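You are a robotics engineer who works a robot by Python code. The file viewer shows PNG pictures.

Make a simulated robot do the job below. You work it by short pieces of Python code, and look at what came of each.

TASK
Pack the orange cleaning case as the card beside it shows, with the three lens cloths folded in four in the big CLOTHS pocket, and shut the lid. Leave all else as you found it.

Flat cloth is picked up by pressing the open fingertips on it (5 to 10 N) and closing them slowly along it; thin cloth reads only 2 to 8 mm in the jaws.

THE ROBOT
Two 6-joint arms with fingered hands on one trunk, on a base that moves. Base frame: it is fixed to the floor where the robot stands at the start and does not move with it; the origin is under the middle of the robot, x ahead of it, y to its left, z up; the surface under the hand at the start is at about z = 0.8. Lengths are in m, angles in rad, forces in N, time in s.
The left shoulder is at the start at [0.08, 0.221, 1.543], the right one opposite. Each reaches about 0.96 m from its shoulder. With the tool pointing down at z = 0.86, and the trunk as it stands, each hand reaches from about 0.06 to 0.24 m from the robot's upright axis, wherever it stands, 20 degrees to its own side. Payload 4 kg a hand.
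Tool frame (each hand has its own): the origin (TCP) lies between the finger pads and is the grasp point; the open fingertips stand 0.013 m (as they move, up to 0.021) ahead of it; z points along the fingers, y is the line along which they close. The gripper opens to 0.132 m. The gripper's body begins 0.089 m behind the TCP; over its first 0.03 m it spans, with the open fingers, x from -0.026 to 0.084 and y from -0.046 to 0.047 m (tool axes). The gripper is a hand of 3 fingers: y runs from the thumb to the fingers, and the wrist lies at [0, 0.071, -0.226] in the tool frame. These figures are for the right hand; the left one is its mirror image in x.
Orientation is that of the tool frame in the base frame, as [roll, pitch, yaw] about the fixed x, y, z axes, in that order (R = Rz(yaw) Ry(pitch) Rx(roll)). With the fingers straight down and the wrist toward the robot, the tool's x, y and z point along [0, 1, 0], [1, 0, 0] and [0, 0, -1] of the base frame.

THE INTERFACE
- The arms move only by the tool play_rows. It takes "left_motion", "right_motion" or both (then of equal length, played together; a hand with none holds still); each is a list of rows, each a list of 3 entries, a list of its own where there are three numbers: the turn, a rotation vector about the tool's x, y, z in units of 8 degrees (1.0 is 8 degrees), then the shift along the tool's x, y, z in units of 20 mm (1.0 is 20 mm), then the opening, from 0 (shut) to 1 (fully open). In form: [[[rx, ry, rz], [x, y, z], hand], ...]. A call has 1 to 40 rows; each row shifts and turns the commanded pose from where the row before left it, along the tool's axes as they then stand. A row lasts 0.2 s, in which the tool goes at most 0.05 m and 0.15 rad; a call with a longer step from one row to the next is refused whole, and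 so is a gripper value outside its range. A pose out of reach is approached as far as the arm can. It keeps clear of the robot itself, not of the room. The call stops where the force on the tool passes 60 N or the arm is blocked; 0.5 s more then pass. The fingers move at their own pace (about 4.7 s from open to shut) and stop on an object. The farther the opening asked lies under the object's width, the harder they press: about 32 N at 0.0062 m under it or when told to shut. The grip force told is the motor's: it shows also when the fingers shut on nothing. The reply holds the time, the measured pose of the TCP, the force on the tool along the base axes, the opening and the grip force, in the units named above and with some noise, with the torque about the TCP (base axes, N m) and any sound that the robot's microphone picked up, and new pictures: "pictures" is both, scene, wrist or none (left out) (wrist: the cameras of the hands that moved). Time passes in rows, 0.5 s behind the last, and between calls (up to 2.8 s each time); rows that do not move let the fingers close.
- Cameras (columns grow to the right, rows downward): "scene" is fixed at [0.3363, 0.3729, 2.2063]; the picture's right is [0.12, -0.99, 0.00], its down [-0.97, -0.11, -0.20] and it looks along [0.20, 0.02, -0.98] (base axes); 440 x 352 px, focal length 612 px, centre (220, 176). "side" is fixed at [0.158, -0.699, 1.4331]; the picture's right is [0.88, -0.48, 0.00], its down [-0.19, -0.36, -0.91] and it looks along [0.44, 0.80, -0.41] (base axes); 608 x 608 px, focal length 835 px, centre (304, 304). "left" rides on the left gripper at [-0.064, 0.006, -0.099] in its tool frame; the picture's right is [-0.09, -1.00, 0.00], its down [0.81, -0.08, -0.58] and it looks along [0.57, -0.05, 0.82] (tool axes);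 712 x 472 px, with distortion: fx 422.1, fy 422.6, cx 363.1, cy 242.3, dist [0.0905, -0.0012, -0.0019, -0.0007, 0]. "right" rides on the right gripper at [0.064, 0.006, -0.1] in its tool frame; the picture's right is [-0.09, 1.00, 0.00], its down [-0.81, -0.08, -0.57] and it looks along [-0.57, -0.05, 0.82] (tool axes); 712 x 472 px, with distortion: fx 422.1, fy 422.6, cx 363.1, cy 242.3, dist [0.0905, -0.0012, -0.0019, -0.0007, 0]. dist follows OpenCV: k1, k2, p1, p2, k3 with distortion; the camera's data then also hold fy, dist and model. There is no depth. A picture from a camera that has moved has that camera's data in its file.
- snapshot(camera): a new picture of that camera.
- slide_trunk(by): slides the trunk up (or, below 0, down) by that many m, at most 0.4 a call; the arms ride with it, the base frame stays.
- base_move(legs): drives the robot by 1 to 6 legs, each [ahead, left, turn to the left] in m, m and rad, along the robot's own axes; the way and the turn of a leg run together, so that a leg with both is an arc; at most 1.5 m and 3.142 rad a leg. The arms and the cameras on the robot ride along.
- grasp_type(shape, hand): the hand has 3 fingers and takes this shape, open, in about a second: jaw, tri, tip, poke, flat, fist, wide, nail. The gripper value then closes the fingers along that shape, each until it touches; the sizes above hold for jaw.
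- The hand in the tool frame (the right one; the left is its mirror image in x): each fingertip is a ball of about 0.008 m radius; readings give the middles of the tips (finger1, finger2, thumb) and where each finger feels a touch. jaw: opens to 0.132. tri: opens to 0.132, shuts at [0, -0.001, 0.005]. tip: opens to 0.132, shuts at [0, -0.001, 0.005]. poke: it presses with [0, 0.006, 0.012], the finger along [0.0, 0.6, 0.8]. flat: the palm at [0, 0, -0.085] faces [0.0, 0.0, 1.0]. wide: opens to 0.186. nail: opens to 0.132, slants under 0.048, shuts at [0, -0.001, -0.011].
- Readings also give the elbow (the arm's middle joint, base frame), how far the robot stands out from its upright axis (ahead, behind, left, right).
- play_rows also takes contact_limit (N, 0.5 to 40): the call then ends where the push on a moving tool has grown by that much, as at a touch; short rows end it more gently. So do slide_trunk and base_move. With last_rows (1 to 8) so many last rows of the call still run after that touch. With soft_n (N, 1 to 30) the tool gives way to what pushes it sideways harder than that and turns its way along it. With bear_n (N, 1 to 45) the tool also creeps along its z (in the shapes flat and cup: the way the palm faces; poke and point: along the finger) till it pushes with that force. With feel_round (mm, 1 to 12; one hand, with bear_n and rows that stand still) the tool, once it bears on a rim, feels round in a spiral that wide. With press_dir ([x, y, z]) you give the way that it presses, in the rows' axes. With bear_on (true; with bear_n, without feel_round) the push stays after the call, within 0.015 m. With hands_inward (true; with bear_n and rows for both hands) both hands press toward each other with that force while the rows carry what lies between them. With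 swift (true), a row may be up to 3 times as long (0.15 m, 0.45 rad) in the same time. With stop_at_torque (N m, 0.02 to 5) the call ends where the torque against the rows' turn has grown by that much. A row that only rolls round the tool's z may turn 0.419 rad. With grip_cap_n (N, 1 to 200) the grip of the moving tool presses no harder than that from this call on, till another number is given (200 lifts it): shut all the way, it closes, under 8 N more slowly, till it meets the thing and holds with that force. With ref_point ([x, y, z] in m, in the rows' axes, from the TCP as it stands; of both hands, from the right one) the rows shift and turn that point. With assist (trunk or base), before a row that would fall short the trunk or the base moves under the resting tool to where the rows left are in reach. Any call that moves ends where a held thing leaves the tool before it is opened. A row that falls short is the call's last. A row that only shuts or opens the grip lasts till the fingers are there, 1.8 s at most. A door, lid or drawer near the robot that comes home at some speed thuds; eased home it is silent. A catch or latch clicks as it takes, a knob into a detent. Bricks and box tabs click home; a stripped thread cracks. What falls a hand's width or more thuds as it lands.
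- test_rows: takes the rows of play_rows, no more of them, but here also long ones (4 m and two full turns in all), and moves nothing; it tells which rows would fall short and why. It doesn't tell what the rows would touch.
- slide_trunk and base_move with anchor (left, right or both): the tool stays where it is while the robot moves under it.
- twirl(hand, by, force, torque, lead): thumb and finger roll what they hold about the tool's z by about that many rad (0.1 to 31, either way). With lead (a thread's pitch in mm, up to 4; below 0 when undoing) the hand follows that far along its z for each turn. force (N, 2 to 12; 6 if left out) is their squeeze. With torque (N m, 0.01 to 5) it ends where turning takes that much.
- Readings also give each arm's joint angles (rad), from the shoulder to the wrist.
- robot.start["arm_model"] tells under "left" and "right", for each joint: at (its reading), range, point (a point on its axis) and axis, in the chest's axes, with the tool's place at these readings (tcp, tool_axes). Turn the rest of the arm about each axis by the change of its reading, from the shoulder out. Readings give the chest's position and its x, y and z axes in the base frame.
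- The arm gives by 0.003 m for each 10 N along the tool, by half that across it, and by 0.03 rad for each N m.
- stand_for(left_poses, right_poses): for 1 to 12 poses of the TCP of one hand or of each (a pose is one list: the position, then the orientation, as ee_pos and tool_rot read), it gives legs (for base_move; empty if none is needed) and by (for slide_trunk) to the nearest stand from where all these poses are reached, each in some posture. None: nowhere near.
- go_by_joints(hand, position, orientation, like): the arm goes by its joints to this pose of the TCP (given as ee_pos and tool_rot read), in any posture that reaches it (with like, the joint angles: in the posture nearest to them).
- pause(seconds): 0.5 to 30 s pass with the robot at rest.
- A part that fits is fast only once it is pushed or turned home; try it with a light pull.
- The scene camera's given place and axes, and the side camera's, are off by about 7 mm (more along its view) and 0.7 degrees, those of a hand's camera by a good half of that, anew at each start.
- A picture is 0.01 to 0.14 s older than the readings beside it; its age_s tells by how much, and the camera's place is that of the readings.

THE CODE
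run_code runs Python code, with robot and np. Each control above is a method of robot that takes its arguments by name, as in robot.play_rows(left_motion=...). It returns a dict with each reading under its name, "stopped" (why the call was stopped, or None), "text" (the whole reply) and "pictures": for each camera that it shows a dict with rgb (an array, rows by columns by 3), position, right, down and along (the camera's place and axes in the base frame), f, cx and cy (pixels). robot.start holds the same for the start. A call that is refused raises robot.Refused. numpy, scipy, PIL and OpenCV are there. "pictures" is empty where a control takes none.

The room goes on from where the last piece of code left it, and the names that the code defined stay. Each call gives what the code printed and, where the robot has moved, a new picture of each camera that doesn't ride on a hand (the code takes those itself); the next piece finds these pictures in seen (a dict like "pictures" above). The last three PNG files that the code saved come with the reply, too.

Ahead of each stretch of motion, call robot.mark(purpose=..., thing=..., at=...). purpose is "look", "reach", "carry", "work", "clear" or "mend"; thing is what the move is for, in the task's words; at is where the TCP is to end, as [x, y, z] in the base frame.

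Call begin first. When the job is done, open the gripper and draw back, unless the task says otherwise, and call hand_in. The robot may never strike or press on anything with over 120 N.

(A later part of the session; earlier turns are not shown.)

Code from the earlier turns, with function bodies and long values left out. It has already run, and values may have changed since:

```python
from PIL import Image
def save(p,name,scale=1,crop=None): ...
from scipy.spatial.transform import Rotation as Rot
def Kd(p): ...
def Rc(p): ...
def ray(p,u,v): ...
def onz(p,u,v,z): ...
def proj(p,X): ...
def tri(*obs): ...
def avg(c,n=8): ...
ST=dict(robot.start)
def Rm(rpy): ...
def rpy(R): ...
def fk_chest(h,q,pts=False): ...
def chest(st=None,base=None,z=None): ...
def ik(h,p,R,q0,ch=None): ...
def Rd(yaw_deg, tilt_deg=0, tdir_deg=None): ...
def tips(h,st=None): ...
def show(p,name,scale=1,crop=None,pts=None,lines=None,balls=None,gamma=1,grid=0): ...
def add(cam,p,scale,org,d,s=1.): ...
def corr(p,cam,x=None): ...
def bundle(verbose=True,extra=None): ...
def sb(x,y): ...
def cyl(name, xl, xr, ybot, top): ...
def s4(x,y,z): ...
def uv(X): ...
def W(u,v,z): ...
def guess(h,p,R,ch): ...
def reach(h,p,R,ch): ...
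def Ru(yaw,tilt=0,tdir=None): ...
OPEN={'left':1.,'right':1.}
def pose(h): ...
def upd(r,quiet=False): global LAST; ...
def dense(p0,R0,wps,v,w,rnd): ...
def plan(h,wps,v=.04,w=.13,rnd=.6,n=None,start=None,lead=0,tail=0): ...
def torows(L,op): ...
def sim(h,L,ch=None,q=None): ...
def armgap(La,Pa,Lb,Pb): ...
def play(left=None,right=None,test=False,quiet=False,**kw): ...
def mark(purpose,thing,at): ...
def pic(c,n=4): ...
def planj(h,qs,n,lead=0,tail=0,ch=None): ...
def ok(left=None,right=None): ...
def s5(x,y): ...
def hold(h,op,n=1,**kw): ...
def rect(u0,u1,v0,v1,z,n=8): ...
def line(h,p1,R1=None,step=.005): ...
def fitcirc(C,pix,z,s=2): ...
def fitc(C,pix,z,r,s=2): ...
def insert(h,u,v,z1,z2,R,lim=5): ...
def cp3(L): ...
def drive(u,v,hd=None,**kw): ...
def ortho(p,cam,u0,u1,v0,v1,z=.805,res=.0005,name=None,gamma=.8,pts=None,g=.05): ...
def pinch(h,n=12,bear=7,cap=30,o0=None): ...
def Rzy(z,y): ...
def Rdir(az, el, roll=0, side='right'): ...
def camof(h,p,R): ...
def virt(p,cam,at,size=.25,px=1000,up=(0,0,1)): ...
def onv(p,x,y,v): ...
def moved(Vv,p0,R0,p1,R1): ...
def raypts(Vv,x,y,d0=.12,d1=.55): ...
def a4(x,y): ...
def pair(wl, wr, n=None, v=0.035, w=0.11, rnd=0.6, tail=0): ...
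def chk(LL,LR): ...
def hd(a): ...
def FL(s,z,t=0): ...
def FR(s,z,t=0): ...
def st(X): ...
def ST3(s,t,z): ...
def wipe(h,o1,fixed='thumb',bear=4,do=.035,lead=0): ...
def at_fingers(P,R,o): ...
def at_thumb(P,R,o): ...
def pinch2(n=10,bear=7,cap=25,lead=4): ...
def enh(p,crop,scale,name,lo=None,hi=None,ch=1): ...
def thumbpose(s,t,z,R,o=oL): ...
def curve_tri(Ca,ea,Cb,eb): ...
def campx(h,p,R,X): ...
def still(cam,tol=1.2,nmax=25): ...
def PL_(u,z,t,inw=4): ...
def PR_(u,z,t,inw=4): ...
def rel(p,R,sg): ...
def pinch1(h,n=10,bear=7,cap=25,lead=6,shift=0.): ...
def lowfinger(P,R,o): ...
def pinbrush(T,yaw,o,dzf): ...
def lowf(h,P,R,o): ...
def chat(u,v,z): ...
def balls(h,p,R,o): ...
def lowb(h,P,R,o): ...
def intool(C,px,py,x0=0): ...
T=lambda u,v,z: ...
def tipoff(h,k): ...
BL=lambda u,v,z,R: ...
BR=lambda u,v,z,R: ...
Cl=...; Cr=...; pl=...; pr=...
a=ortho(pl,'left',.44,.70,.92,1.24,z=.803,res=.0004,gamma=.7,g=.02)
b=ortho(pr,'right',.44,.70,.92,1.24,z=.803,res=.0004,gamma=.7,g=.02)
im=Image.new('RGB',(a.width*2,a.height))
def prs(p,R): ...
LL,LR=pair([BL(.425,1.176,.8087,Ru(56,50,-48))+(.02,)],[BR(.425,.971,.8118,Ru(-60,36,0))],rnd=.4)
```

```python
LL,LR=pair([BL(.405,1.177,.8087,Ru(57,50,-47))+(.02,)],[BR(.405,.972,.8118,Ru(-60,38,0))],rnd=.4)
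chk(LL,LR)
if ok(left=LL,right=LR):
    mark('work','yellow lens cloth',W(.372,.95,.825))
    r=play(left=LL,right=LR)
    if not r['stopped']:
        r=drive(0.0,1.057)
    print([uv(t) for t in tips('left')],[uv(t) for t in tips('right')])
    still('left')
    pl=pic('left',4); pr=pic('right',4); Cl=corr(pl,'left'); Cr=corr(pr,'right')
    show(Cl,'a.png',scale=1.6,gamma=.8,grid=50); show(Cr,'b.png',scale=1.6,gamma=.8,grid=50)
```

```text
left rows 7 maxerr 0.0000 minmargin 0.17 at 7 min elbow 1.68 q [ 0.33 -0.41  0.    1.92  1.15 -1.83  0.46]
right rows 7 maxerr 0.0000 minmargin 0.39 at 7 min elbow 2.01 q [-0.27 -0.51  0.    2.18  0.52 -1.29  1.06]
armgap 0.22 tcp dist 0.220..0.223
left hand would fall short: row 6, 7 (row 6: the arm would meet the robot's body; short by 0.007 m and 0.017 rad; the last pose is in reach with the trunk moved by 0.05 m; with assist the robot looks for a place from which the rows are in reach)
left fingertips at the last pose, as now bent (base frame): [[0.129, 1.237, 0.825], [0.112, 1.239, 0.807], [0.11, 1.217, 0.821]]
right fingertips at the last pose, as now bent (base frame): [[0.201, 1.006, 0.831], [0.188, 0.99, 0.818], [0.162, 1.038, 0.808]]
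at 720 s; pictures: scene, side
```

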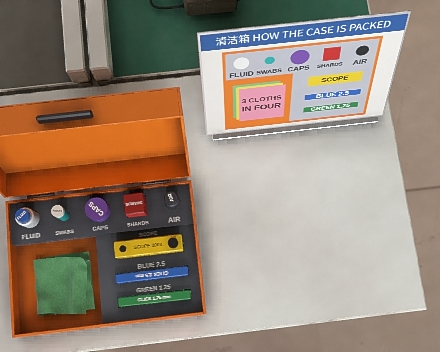

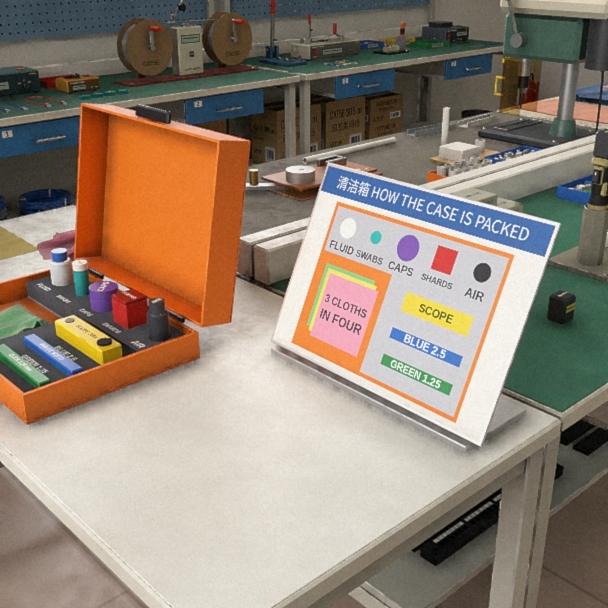

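```python
LL,LR=pair([BL(.425,1.176,.8087,Ru(56,50,-48))+(.02,)],[BR(.425,.971,.8118,Ru(-60,38,0))],rnd=.4)
if ok(left=LL,right=LR):
    mark('work','yellow lens cloth',W(.382,.95,.825))
    r=play(left=LL,right=LR)
    if not r['stopped']:
        r=drive(-0.01,1.057)
    print([uv(t) for t in tips('left')],[uv(t) for t in tips('right')])
    still('left')
    pl=pic('left',4); pr=pic('right',4); Cl=corr(pl,'left'); Cr=corr(pr,'right')
    show(Cl,'a.png',scale=1.6,gamma=.8,grid=50); show(Cr,'b.png',scale=1.6,gamma=.8,grid=50)
```

```text
t 722.2 stopped: None
  left xyz [0.1325 1.2343 0.8238] uv [0.4231 1.1671 0.8238] yaw 51.1 z [ 0.637 -0.429 -0.641] F [1.1, -0.3, 4.6] w 0.0088 g 0.1
  right xyz [0.1956 1.0204 0.8235] uv [0.4334 0.9443 0.8235] yaw -65.5 z [ 0.599  0.143 -0.788] F [0.9, -0.1, 3.8] w 0.0342 g 0.2
  | right_touch: [-, -, [-0.0055, -0.0281, 0.0152]]
  | left joints allow a turn about the tool's z of: [3.665, -0.349]
  | right joints allow a turn about the tool's z of: [1.222, -4.538]
t 724.0 stopped: None
  left xyz [0.0835 1.2234 0.823 ] uv [0.3729 1.1682 0.823 ] yaw 51.3 z [ 0.635 -0.426 -0.644] F [-0.7, -0.3, 3.5] w 0.0081 g 0.0
  right xyz [0.1471 1.0103 0.8241] uv [0.3838 0.946  0.8241] yaw -65.3 z [ 0.597  0.145 -0.789] F [-0.1, 0.1, 5.5] w 0.0367 g 0.1
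  | right_touch: [-, -, [-0.0056, -0.0299, 0.0141]]
base [-0.0054  1.0577  0.    ] 0.12287442167900374
[array([0.3896, 1.1707, 0.8267]), array([0.3748, 1.1768, 0.8095]), array([0.3672, 1.1557, 0.8227])] [array([0.4057, 0.9302, 0.8347]), array([0.3893, 0.9172, 0.8223]), array([0.3756, 0.9701, 0.812 ])]
left still after 0 4.3
at 724 s; pictures: scene, side, a.png, b.png
```

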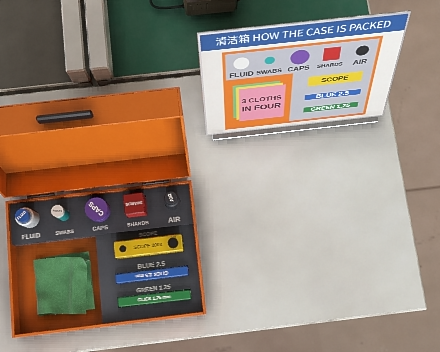

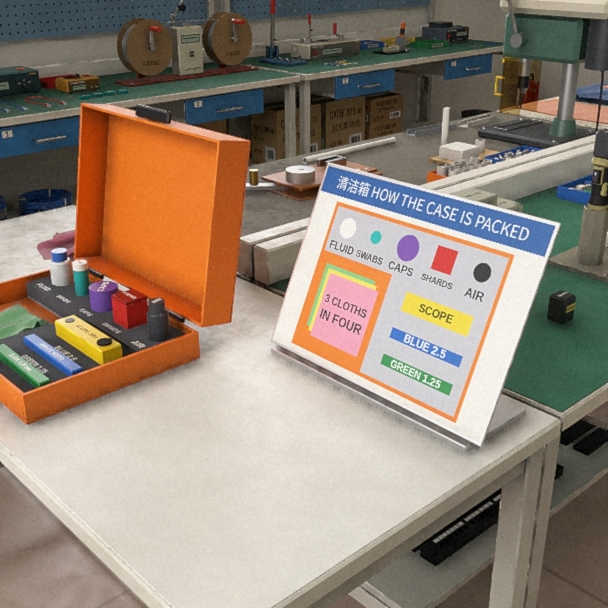

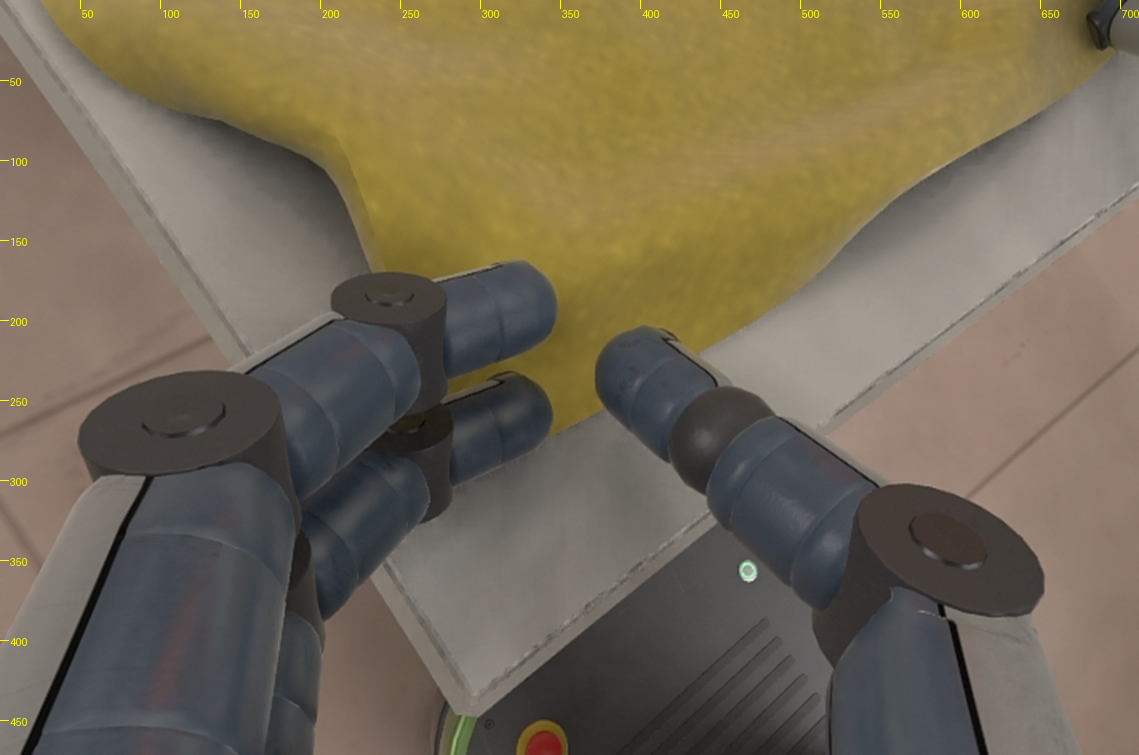

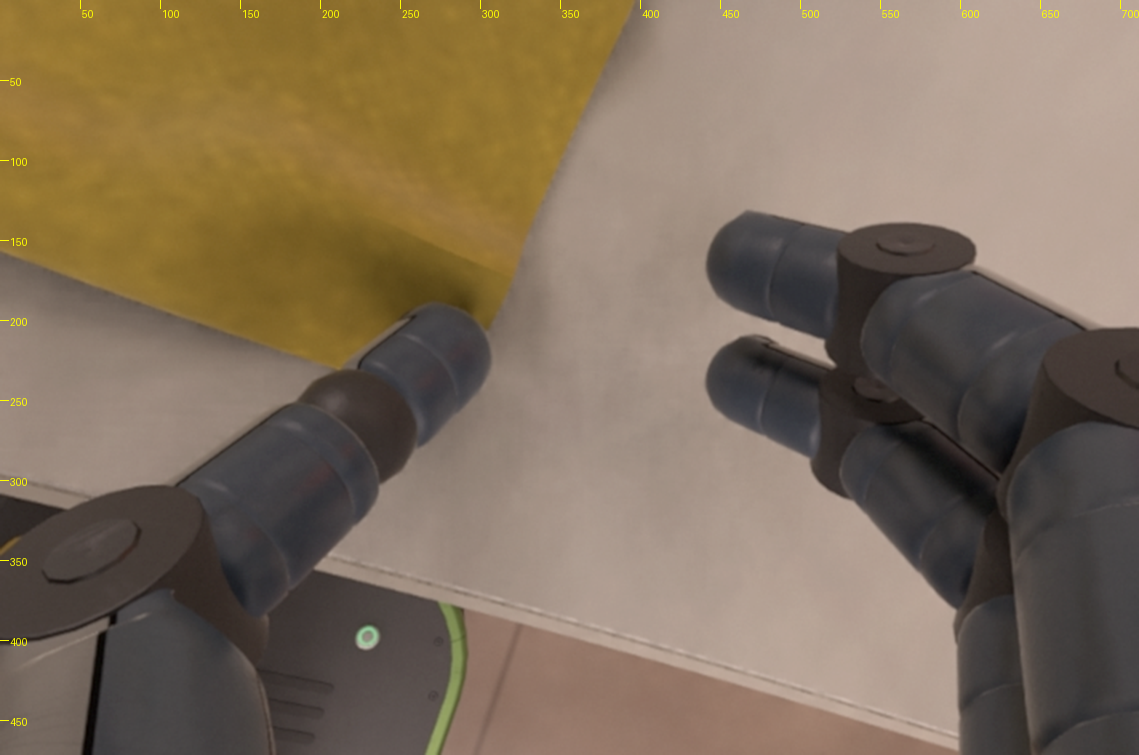

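```python
mark('clear','yellow lens cloth',pose('right')[0]+[0,0,.17])
upd(robot.slide_trunk(by=.17)); print(chest()[0])
still('left')
pl=pic('left',6); pr=pic('right',6); Cl=corr(pl,'left'); Cr=corr(pr,'right')
show(Cl,'a.png',scale=1.6,gamma=.8,grid=50); show(Cr,'b.png',scale=1.6,gamma=.8,grid=50)
a=ortho(pl,'left',.30,.68,.90,1.25,z=.802,res=.0005,gamma=.7,g=.05); b=ortho(pr,'right',.30,.68,.90,1.25,z=.802,res=.0005,gamma=.7,g=.05)
im=Image.new('RGB',(a.width*2,a.height)); im.paste(a,(0,0)); im.paste(b,(a.width,0)); im.save('c.png')
```

```text
t 726.6 stopped: None
  left xyz [0.0841 1.2234 0.9916] uv [0.3735 1.168  0.9916] yaw 51.3 z [ 0.634 -0.427 -0.645] F [-0.6, -0.3, -1.3] w 0.008 g 0.0
  right xyz [0.1475 1.0108 0.9928] uv [0.3844 0.9464 0.9928] yaw -65.3 z [ 0.597  0.145 -0.789] F [-0.3, -0.5, -1.9] w 0.0368 g 0.1
[-0.2604  1.0251  1.5433]
left still after 0 6.7
at 727 s; pictures: scene, side, a.png, b.png, c.png
```

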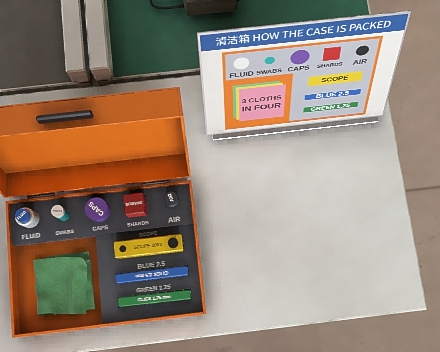

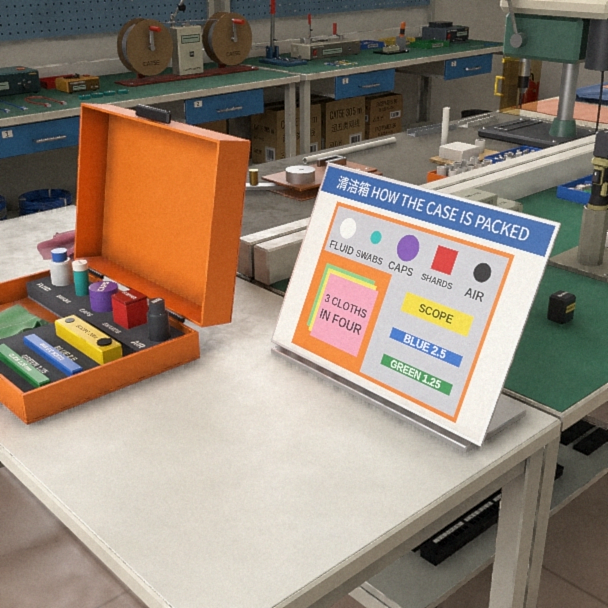

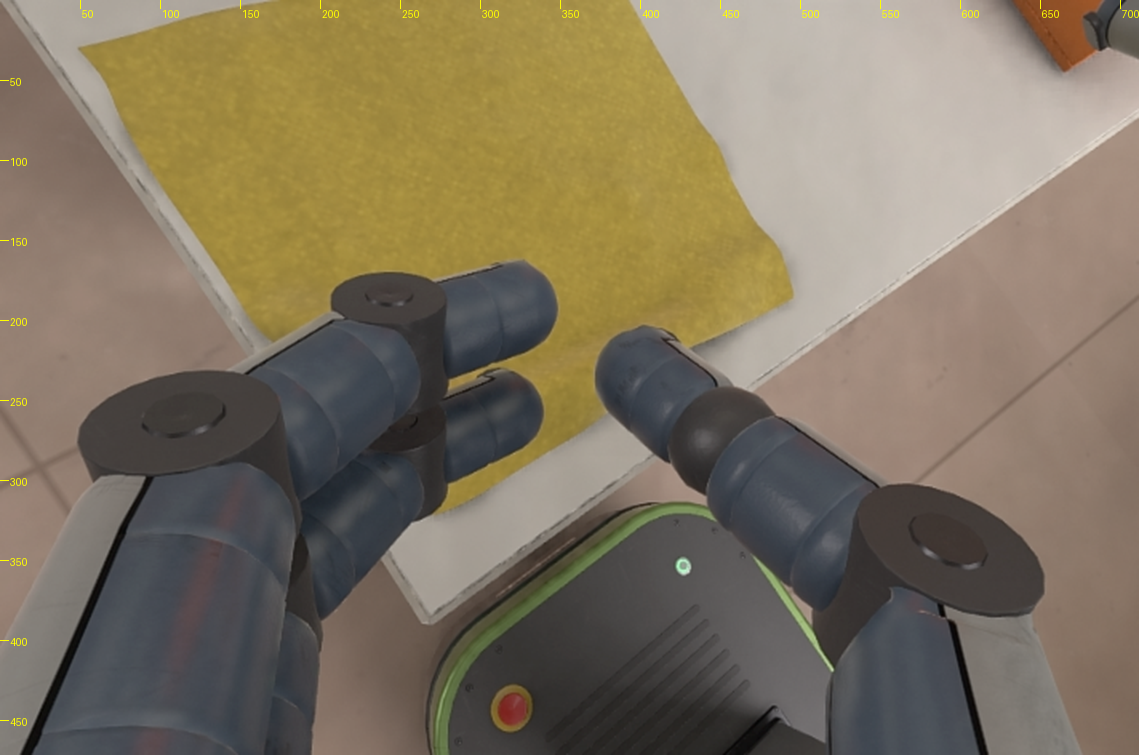

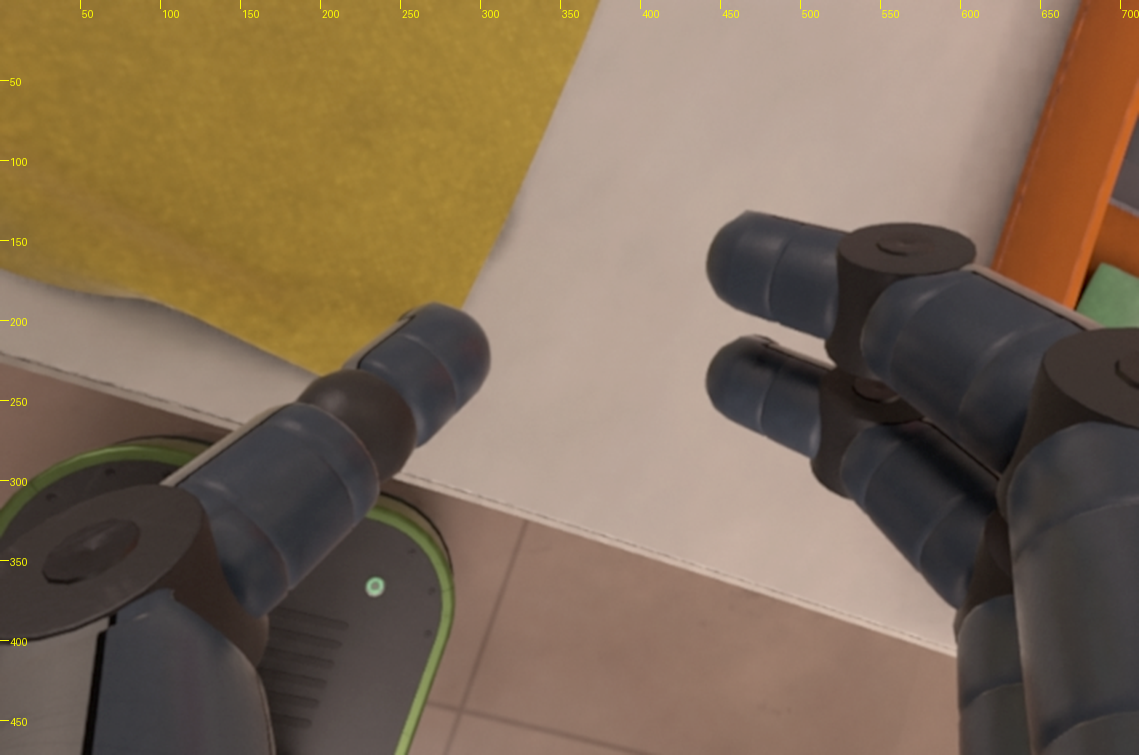

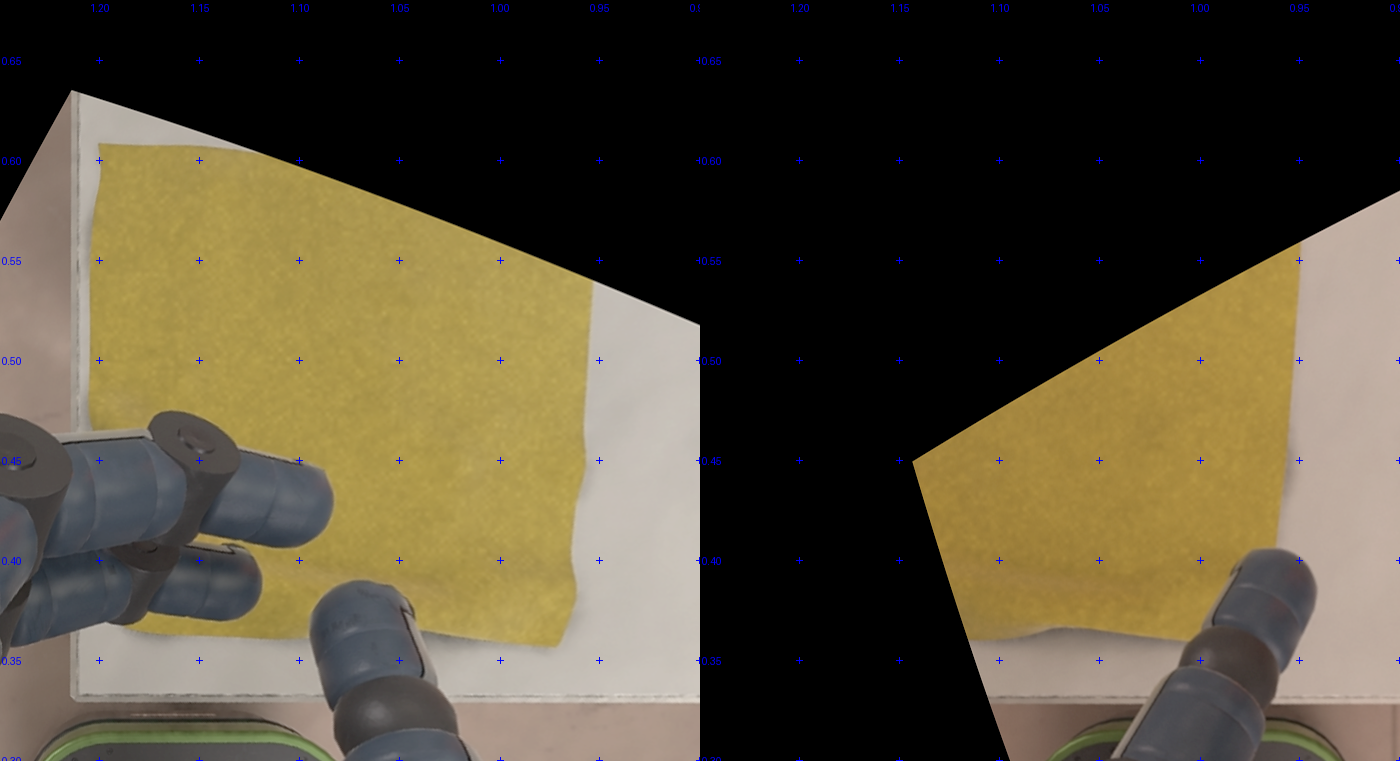

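```python
RE=Ru(0,38,0); oe=.6
FL=lambda u,v,z,o=oe,R=RE:(at_fingers(W(u,v,z),R,o),R)
vl,vr=1.170,.990
LL,LR=pair([FL(.40,vl,.90),FL(.388,vl,.832)+(.025,)],[FL(.40,vr,.90),FL(.383,vr,.832)],v=.035,w=.11)
n=len(LL)-1; chk(LL,LR); print(n)
opl=np.minimum(OPEN['left']+.042*np.arange(1,n+1),oe); opr=np.minimum(OPEN['right']+.035*np.arange(1,n+1),oe); print(opl[-1],opr[-1])
for (p,R),o in list(zip(LL[1:],opl))[::2]: print(balls('left',p,R,o)[2],end=' ')
if ok(left=(LL,opl),right=(LR,opr)) and opl[-1]>=oe-1e-6:
    mark('reach','yellow lens cloth',LR[-1][0])
    r=play(left=(LL,opl),right=(LR,opr))
    print([uv(t) for t in tips('left')],[uv(t) for t in tips('right')])
    pl=pic('left',4); pr=pic('right',4); Cl=corr(pl,'left'); Cr=corr(pr,'right')
    show(Cl,'a.png',scale=1.6,gamma=.8,grid=50); show(Cr,'b.png',scale=1.6,gamma=.8,grid=50)
    a=ortho(pl,'left',.30,.68,.90,1.25,z=.802,res=.0005,gamma=.7,g=.05); b=ortho(pr,'right',.30,.68,.90,1.25,z=.802,res=.0005,gamma=.7,g=.05)
    im=Image.new('RGB',(a.width*2,a.height)); im.paste(a,(0,0)); im.paste(b,(a.width,0)); im.save('c.png')
```

```text
left rows 18 maxerr 0.0000 minmargin 0.18 at 0 min elbow 1.56 q [-0.5  -0.33  0.    1.56  0.02 -1.27  0.49]
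right rows 18 maxerr 0.0000 minmargin 0.42 at 0 min elbow 1.52 q [-0.68 -0.28  0.    1.52  0.02 -1.28  0.67]
armgap 0.18 tcp dist 0.180..0.222
18
0.6 0.6
[0.366 1.154 0.991] [0.359 1.151 0.973] [0.351 1.149 0.95 ] [0.344 1.15  0.925] [0.336 1.153 0.9  ] [0.329 1.158 0.875] [0.324 1.166 0.849] [0.319 1.17  0.813] [0.312 1.17  0.776] t 730.6 stopped: None
  left xyz [0.0587 1.2199 0.8075] uv [0.348  1.1707 0.8075] yaw -0.0 z [ 0.598  0.143 -0.789] F [0.1, 0.0, -0.1] w 0.0783 g 0.0
  right xyz [0.0966 1.0431 0.8074] uv [0.3426 0.9899 0.8074] yaw 0.1 z [ 0.598  0.148 -0.788] F [0.0, -0.8, -1.1] w 0.0789 g 0.0
  | left joints allow a turn about the tool's z of: [3.84, -1.92]
  | right joints allow a turn about the tool's z of: [1.745, -4.014]
[array([0.388 , 1.158 , 0.8328]), array([0.3888, 1.183 , 0.8321]), array([0.3123, 1.1703, 0.7747])] [array([0.383 , 1.0017, 0.8328]), array([0.383 , 0.9783, 0.8318]), array([0.3063, 0.9891, 0.7741])]
at 731 s; pictures: scene, side, a.png, b.png, c.png
```

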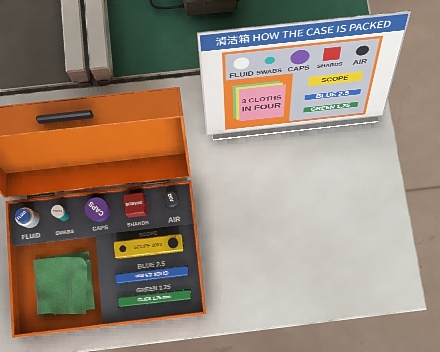

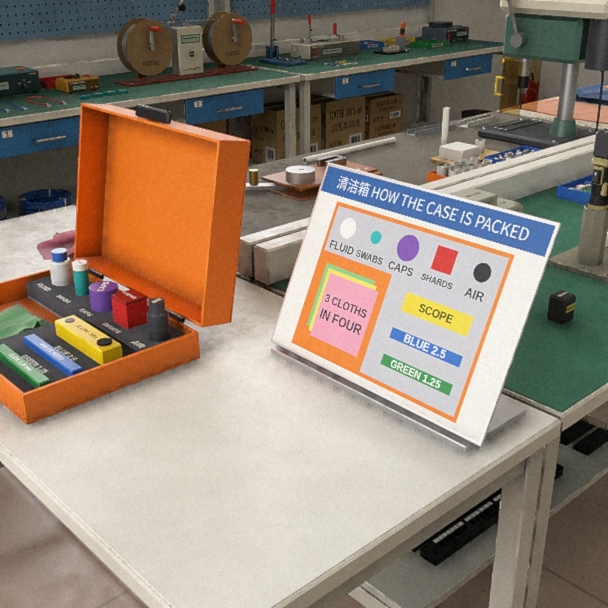

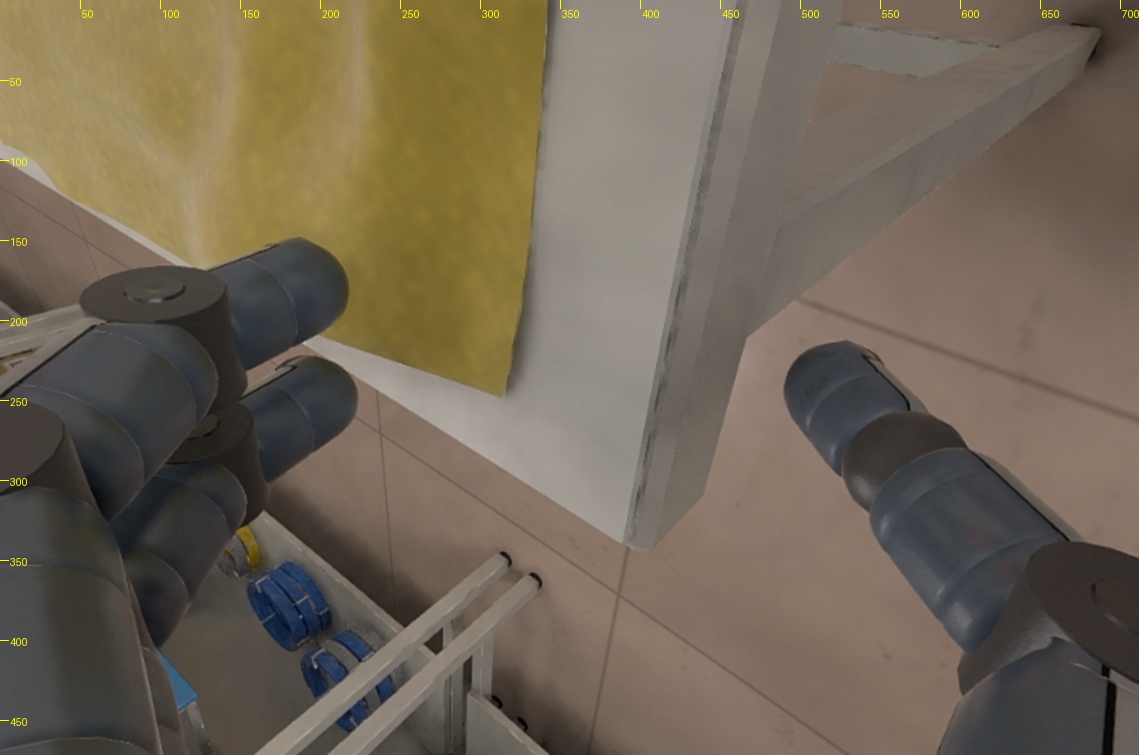

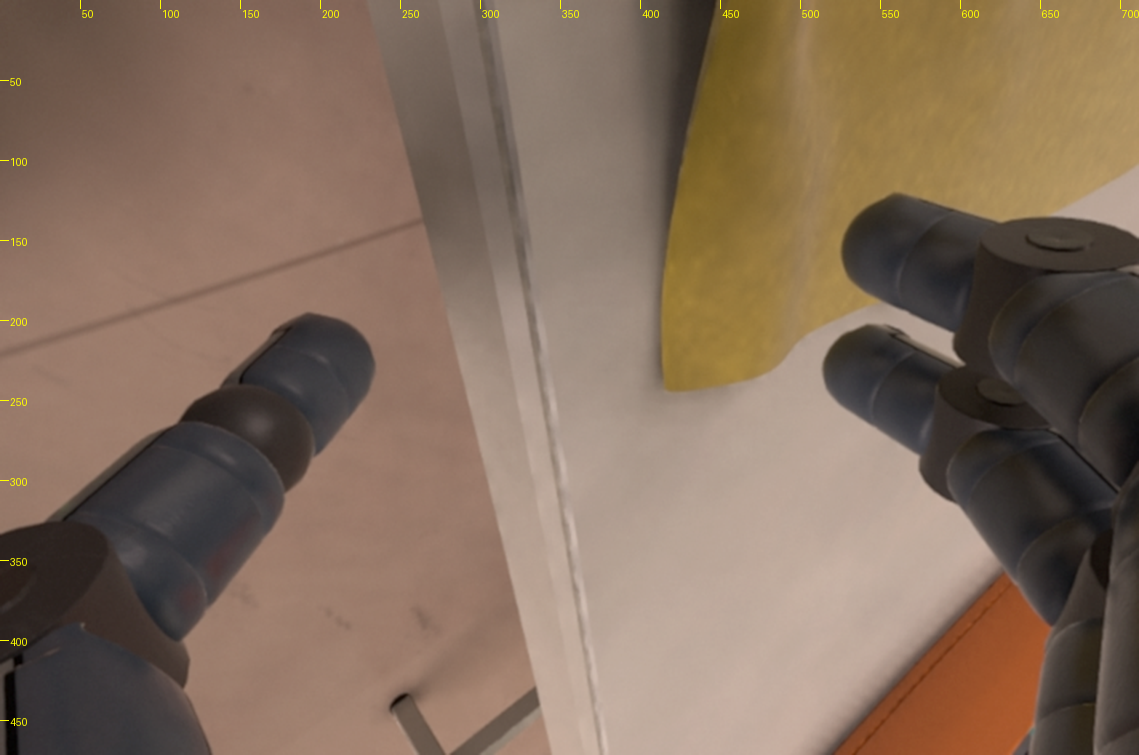

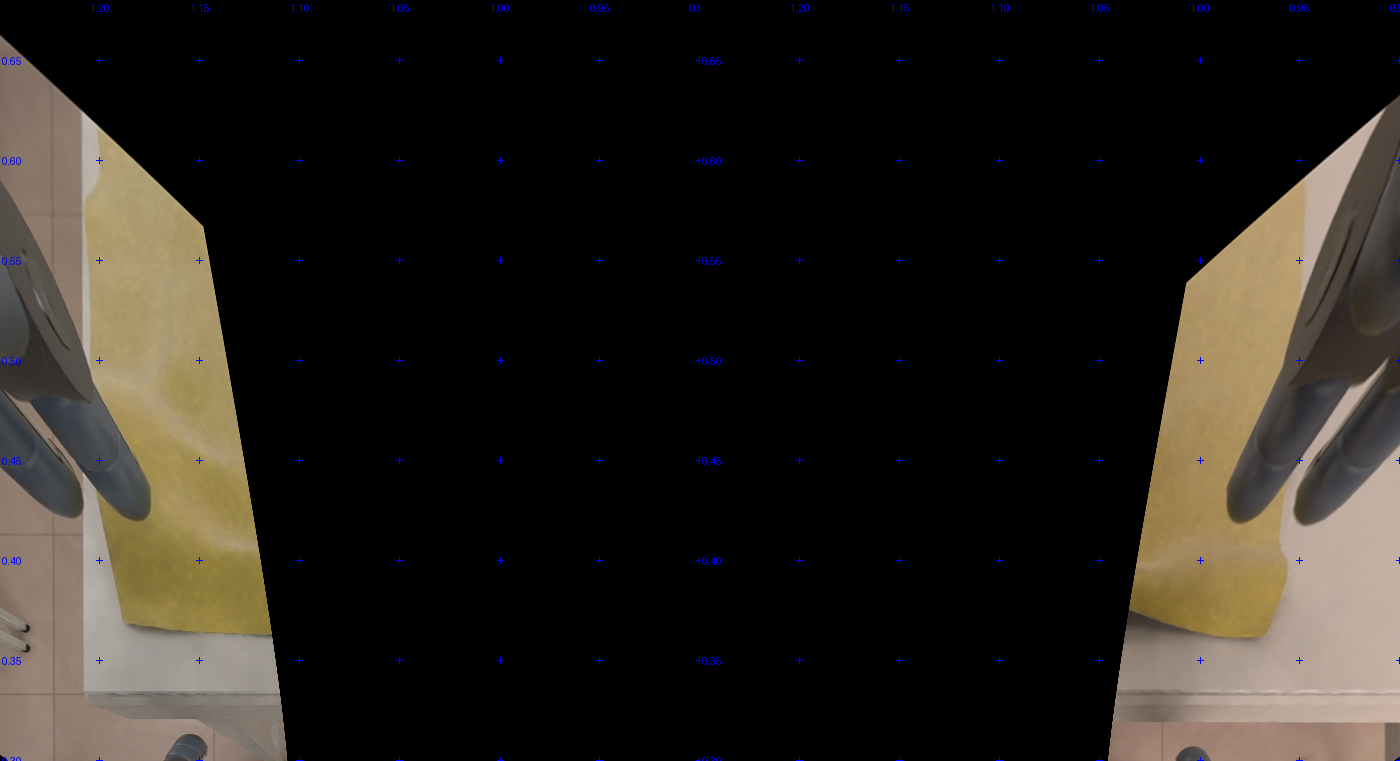

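```python
LL,LR=pair([FL(.391,1.168,.8115)+(.01,)],[FL(.388,.988,.8115)],rnd=.3)
mark('work','yellow lens cloth',FL(.338,.981,.81,.15)[0])
play(left=(LL,oe),right=(LR,oe),quiet=True)
s=np.r_[0,0,0,(1-np.cos(np.linspace(0,np.pi,10)[1:]))/2,1,1]
op=np.r_[.6,.6,.6,np.linspace(.6,.15,12)[1:]]
LL=[pose('left')]+[FL(.391+(.338-.391)*a,1.168+.006*a,.8115,o) for a,o in zip(s,op)]
LR=[pose('right')]+[FL(.388+(.338-.388)*a,.988-.007*a,.8115,o) for a,o in zip(s,op)]
if ok(left=(LL,op),right=(LR,op)):
    r=play(left=(LL,op),right=(LR,op),bear_n=4,press_dir=list(map(float,RE.T@[0,0,-1])))
    print([uv(t) for t in tips('left')],[uv(t) for t in tips('right')])
    pl=pic('left',4); pr=pic('right',4); Cl=corr(pl,'left'); Cr=corr(pr,'right')
    show(Cl,'a.png',scale=1.6,gamma=.8,grid=50); show(Cr,'b.png',scale=1.6,gamma=.8,grid=50)
```

```text
t 735.3 stopped: None
  left xyz [0.0315 1.2158 0.7997] uv [0.3206 1.1732 0.7997] yaw 0.2 z [ 0.603  0.144 -0.785] F [0.9, 0.4, 3.4] w 0.0242 g 6.4
  right xyz [0.0772 1.0295 0.8002] uv [0.3205 0.9814 0.8002] yaw -0.4 z [ 0.601  0.145 -0.786] F [-0.8, -0.7, 3.4] w 0.022 g 14.8
  | left joints allow a turn about the tool's z of: [3.84, -1.745]
  | right joints allow a turn about the tool's z of: [1.571, -4.189]
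[array([0.3405, 1.1621, 0.809 ]), array([0.3402, 1.1856, 0.809 ]), array([0.3084, 1.1734, 0.7864])] [array([0.3401, 0.9935, 0.8097]), array([0.3412, 0.969 , 0.8081]), array([0.3093, 0.9806, 0.7867])]
at 736 s; pictures: scene, side, a.png, b.png
```

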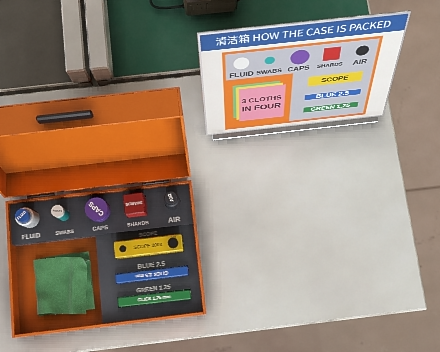

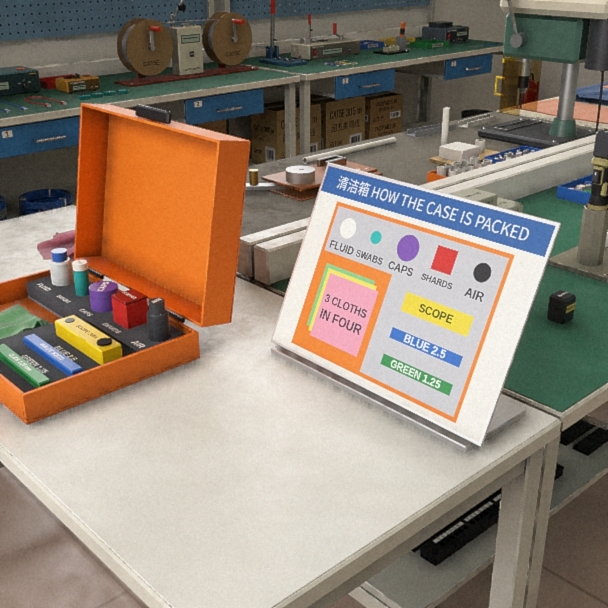

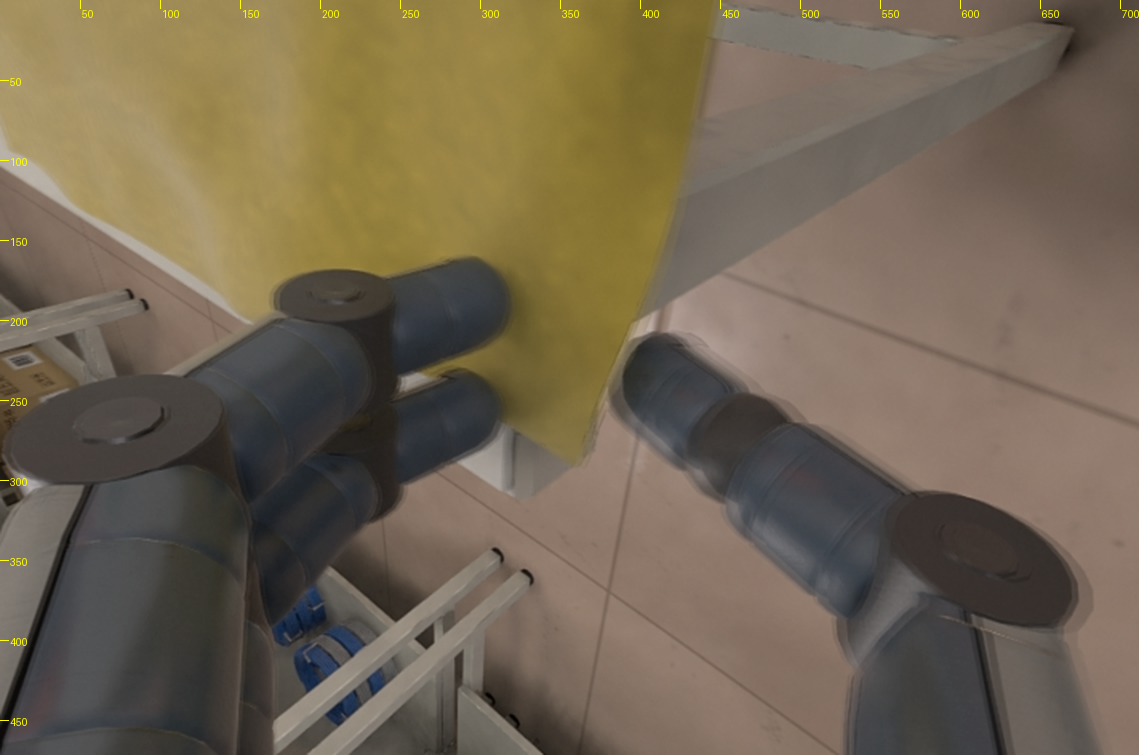

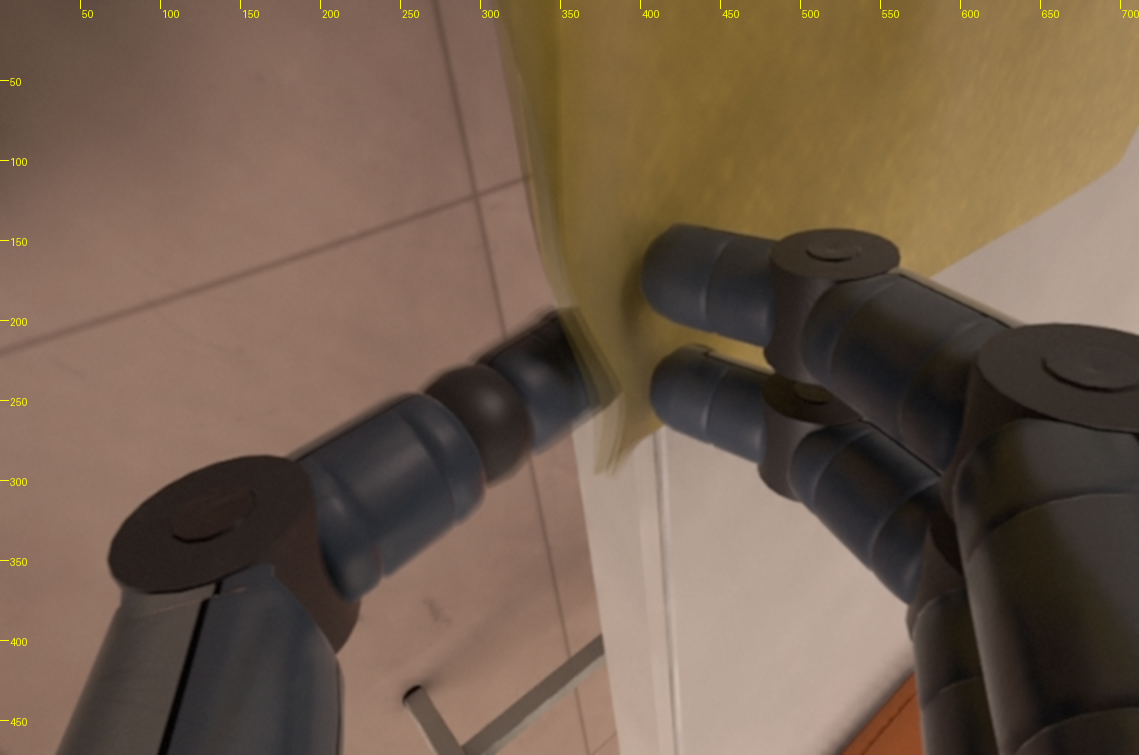

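```python
still('left'); still('right')
pl=pic('left',4); pr=pic('right',4); Cl=corr(pl,'left'); Cr=corr(pr,'right')
r=robot.snapshot(camera='left'); print(r['text'][:1500])
show(Cl,'a.png',scale=4,crop=(240,130,520,340),gamma=.6,grid=20,balls=np.array(tips('left'))); show(Cr,'b.png',scale=4,crop=(240,130,520,340),gamma=.6,grid=20,balls=np.array(tips('right')))
```

```text
left still after 1 7.8
right still after 4 5.5
taken
at 737 s; pictures: a.png, b.png
```

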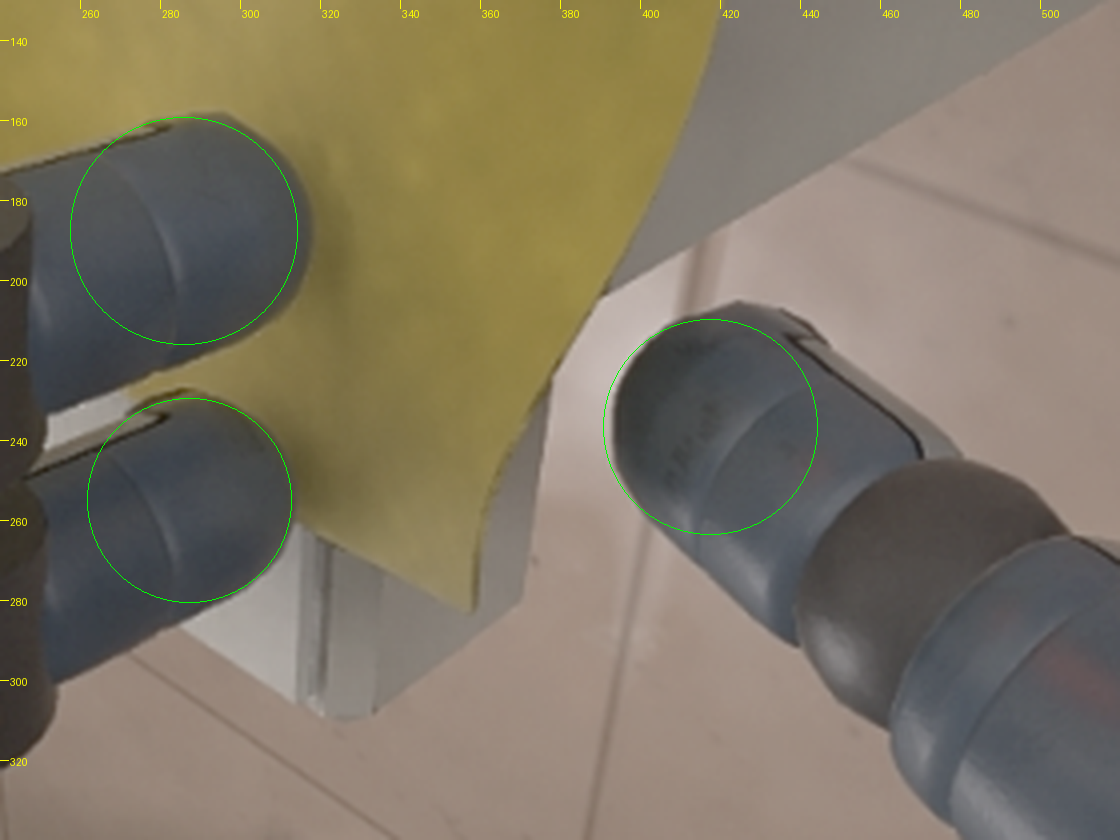

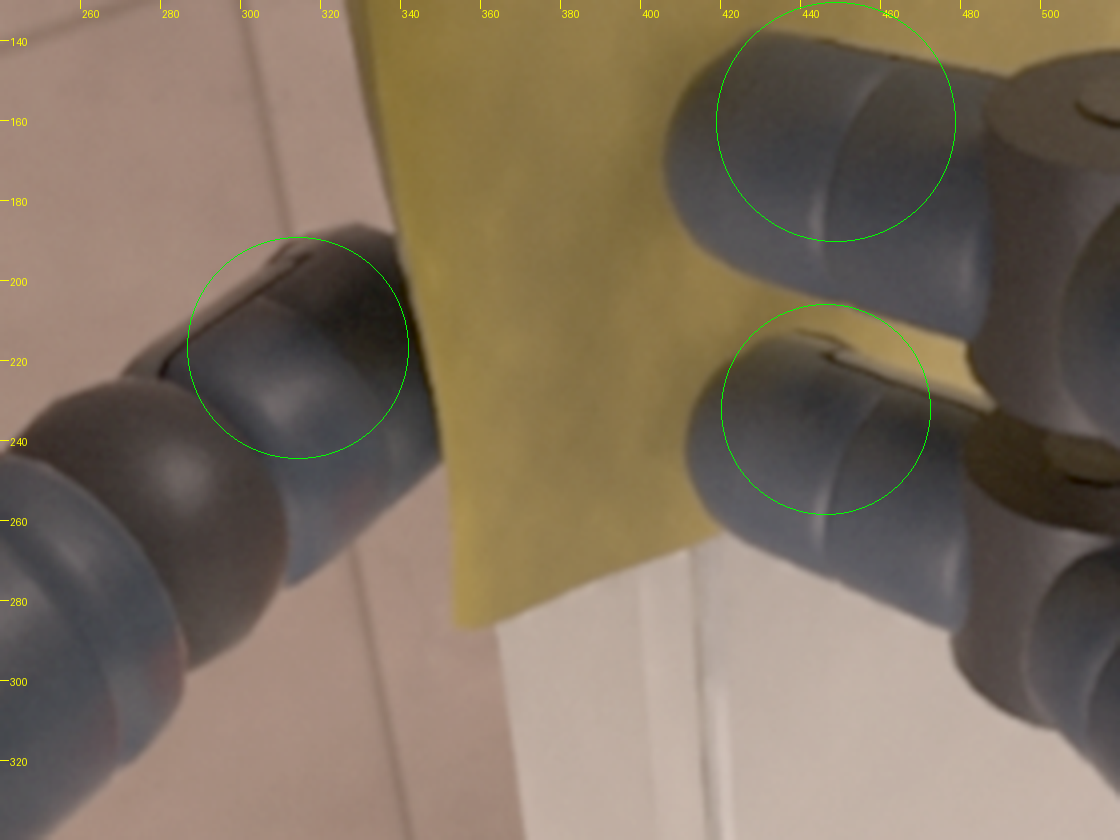

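```python
for z in (.797,.801,.805):
    print(z,'L',[uv(onz(Cl,*a,z)).round(4) for a in [(358,283),(364,250),(377,225),(395,195),(410,165)]])
    print(z,'R',[uv(onz(Cr,*a,z)).round(4) for a in [(354,287),(350,245),(340,190),(330,140)]])
print('table edge L',uv(onz(Cl,315,290,.801)),uv(onz(Cl,323,290,.799)),'R',uv(onz(Cr,420,300,.801)),uv(onz(Cr,414,300,.799)))
```

```text
0.797 L [array([0.3206, 1.1925, 0.797 ]), array([0.3199, 1.179 , 0.797 ]), array([0.3165, 1.1684, 0.797 ]), array([0.3123, 1.157 , 0.797 ]), array([0.3094, 1.1474, 0.797 ])]
0.797 R [array([0.3124, 0.9582, 0.797 ]), array([0.3133, 0.9737, 0.797 ]), array([0.3129, 0.9917, 0.797 ]), array([0.3124, 1.0055, 0.797 ])]
0.801 L [array([0.3179, 1.1884, 0.801 ]), array([0.3172, 1.1755, 0.801 ]), array([0.314 , 1.1654, 0.801 ]), array([0.3099, 1.1545, 0.801 ]), array([0.3072, 1.1454, 0.801 ])]
0.801 R [array([0.31  , 0.9623, 0.801 ]), array([0.3108, 0.9771, 0.801 ]), array([0.3105, 0.9942, 0.801 ]), array([0.3099, 1.0073, 0.801 ])]
0.805 L [array([0.3151, 1.1843, 0.805 ]), array([0.3145, 1.172 , 0.805 ]), array([0.3114, 1.1624, 0.805 ]), array([0.3076, 1.152 , 0.805 ]), array([0.305 , 1.1434, 0.805 ])]
0.805 R [array([0.3075, 0.9664, 0.805 ]), array([0.3084, 0.9804, 0.805 ]), array([0.308 , 0.9967, 0.805 ]), array([0.3075, 1.0092, 0.805 ])]
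table edge L [0.3352 1.2021 0.801 ] [0.3333 1.2022 0.799 ] R [0.3358 0.9397 0.801 ] [0.3348 0.939  0.799 ]
at 737 s; pictures: none, as the robot has not moved
```

```python
op=np.r_[.11,.07,.03,0,0,0]; s=np.r_[.2,.5,.8,1,1,1]
LL=[pose('left')]+[FL(.340-.004*a,1.174,.809+.005*a,o) for a,o in zip(s,op)]
LR=[pose('right')]+[FL(.340-.004*a,.981,.809+.005*a,o) for a,o in zip(s,op)]
mark('reach','yellow lens cloth',LR[-1][0])
r=play(left=(LL,op),right=(LR,op),grip_cap_n=25)
pl=pic('left',3); pr=pic('right',3); Cl=corr(pl,'left'); Cr=corr(pr,'right')
show(Cl,'a.png',scale=3,crop=(200,100,560,370),gamma=.6,grid=20); show(Cr,'b.png',scale=3,crop=(200,100,560,370),gamma=.6,grid=20)
```

```text
t 738.1 stopped: None
  left xyz [0.0378 1.2182 0.8124] uv [0.3273 1.174  0.8124] yaw -0.2 z [ 0.595  0.147 -0.79 ] F [0.7, -2.2, 0.8] w 0.0087 g 25.3
  right xyz [0.0828 1.0305 0.8115] uv [0.3262 0.981  0.8115] yaw 0.1 z [ 0.593  0.145 -0.792] F [-0.4, 1.2, -1.7] w 0.0083 g 24.8
  | left_mean force: [0.6, -1.94, 0.76]
  | right_mean force: [-0.67, 1.1, -1.53]
  | left joints allow a turn about the tool's z of: [3.84, -1.92]
  | right joints allow a turn about the tool's z of: [1.745, -4.189]
at 738 s; pictures: scene, side, a.png, b.png
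```

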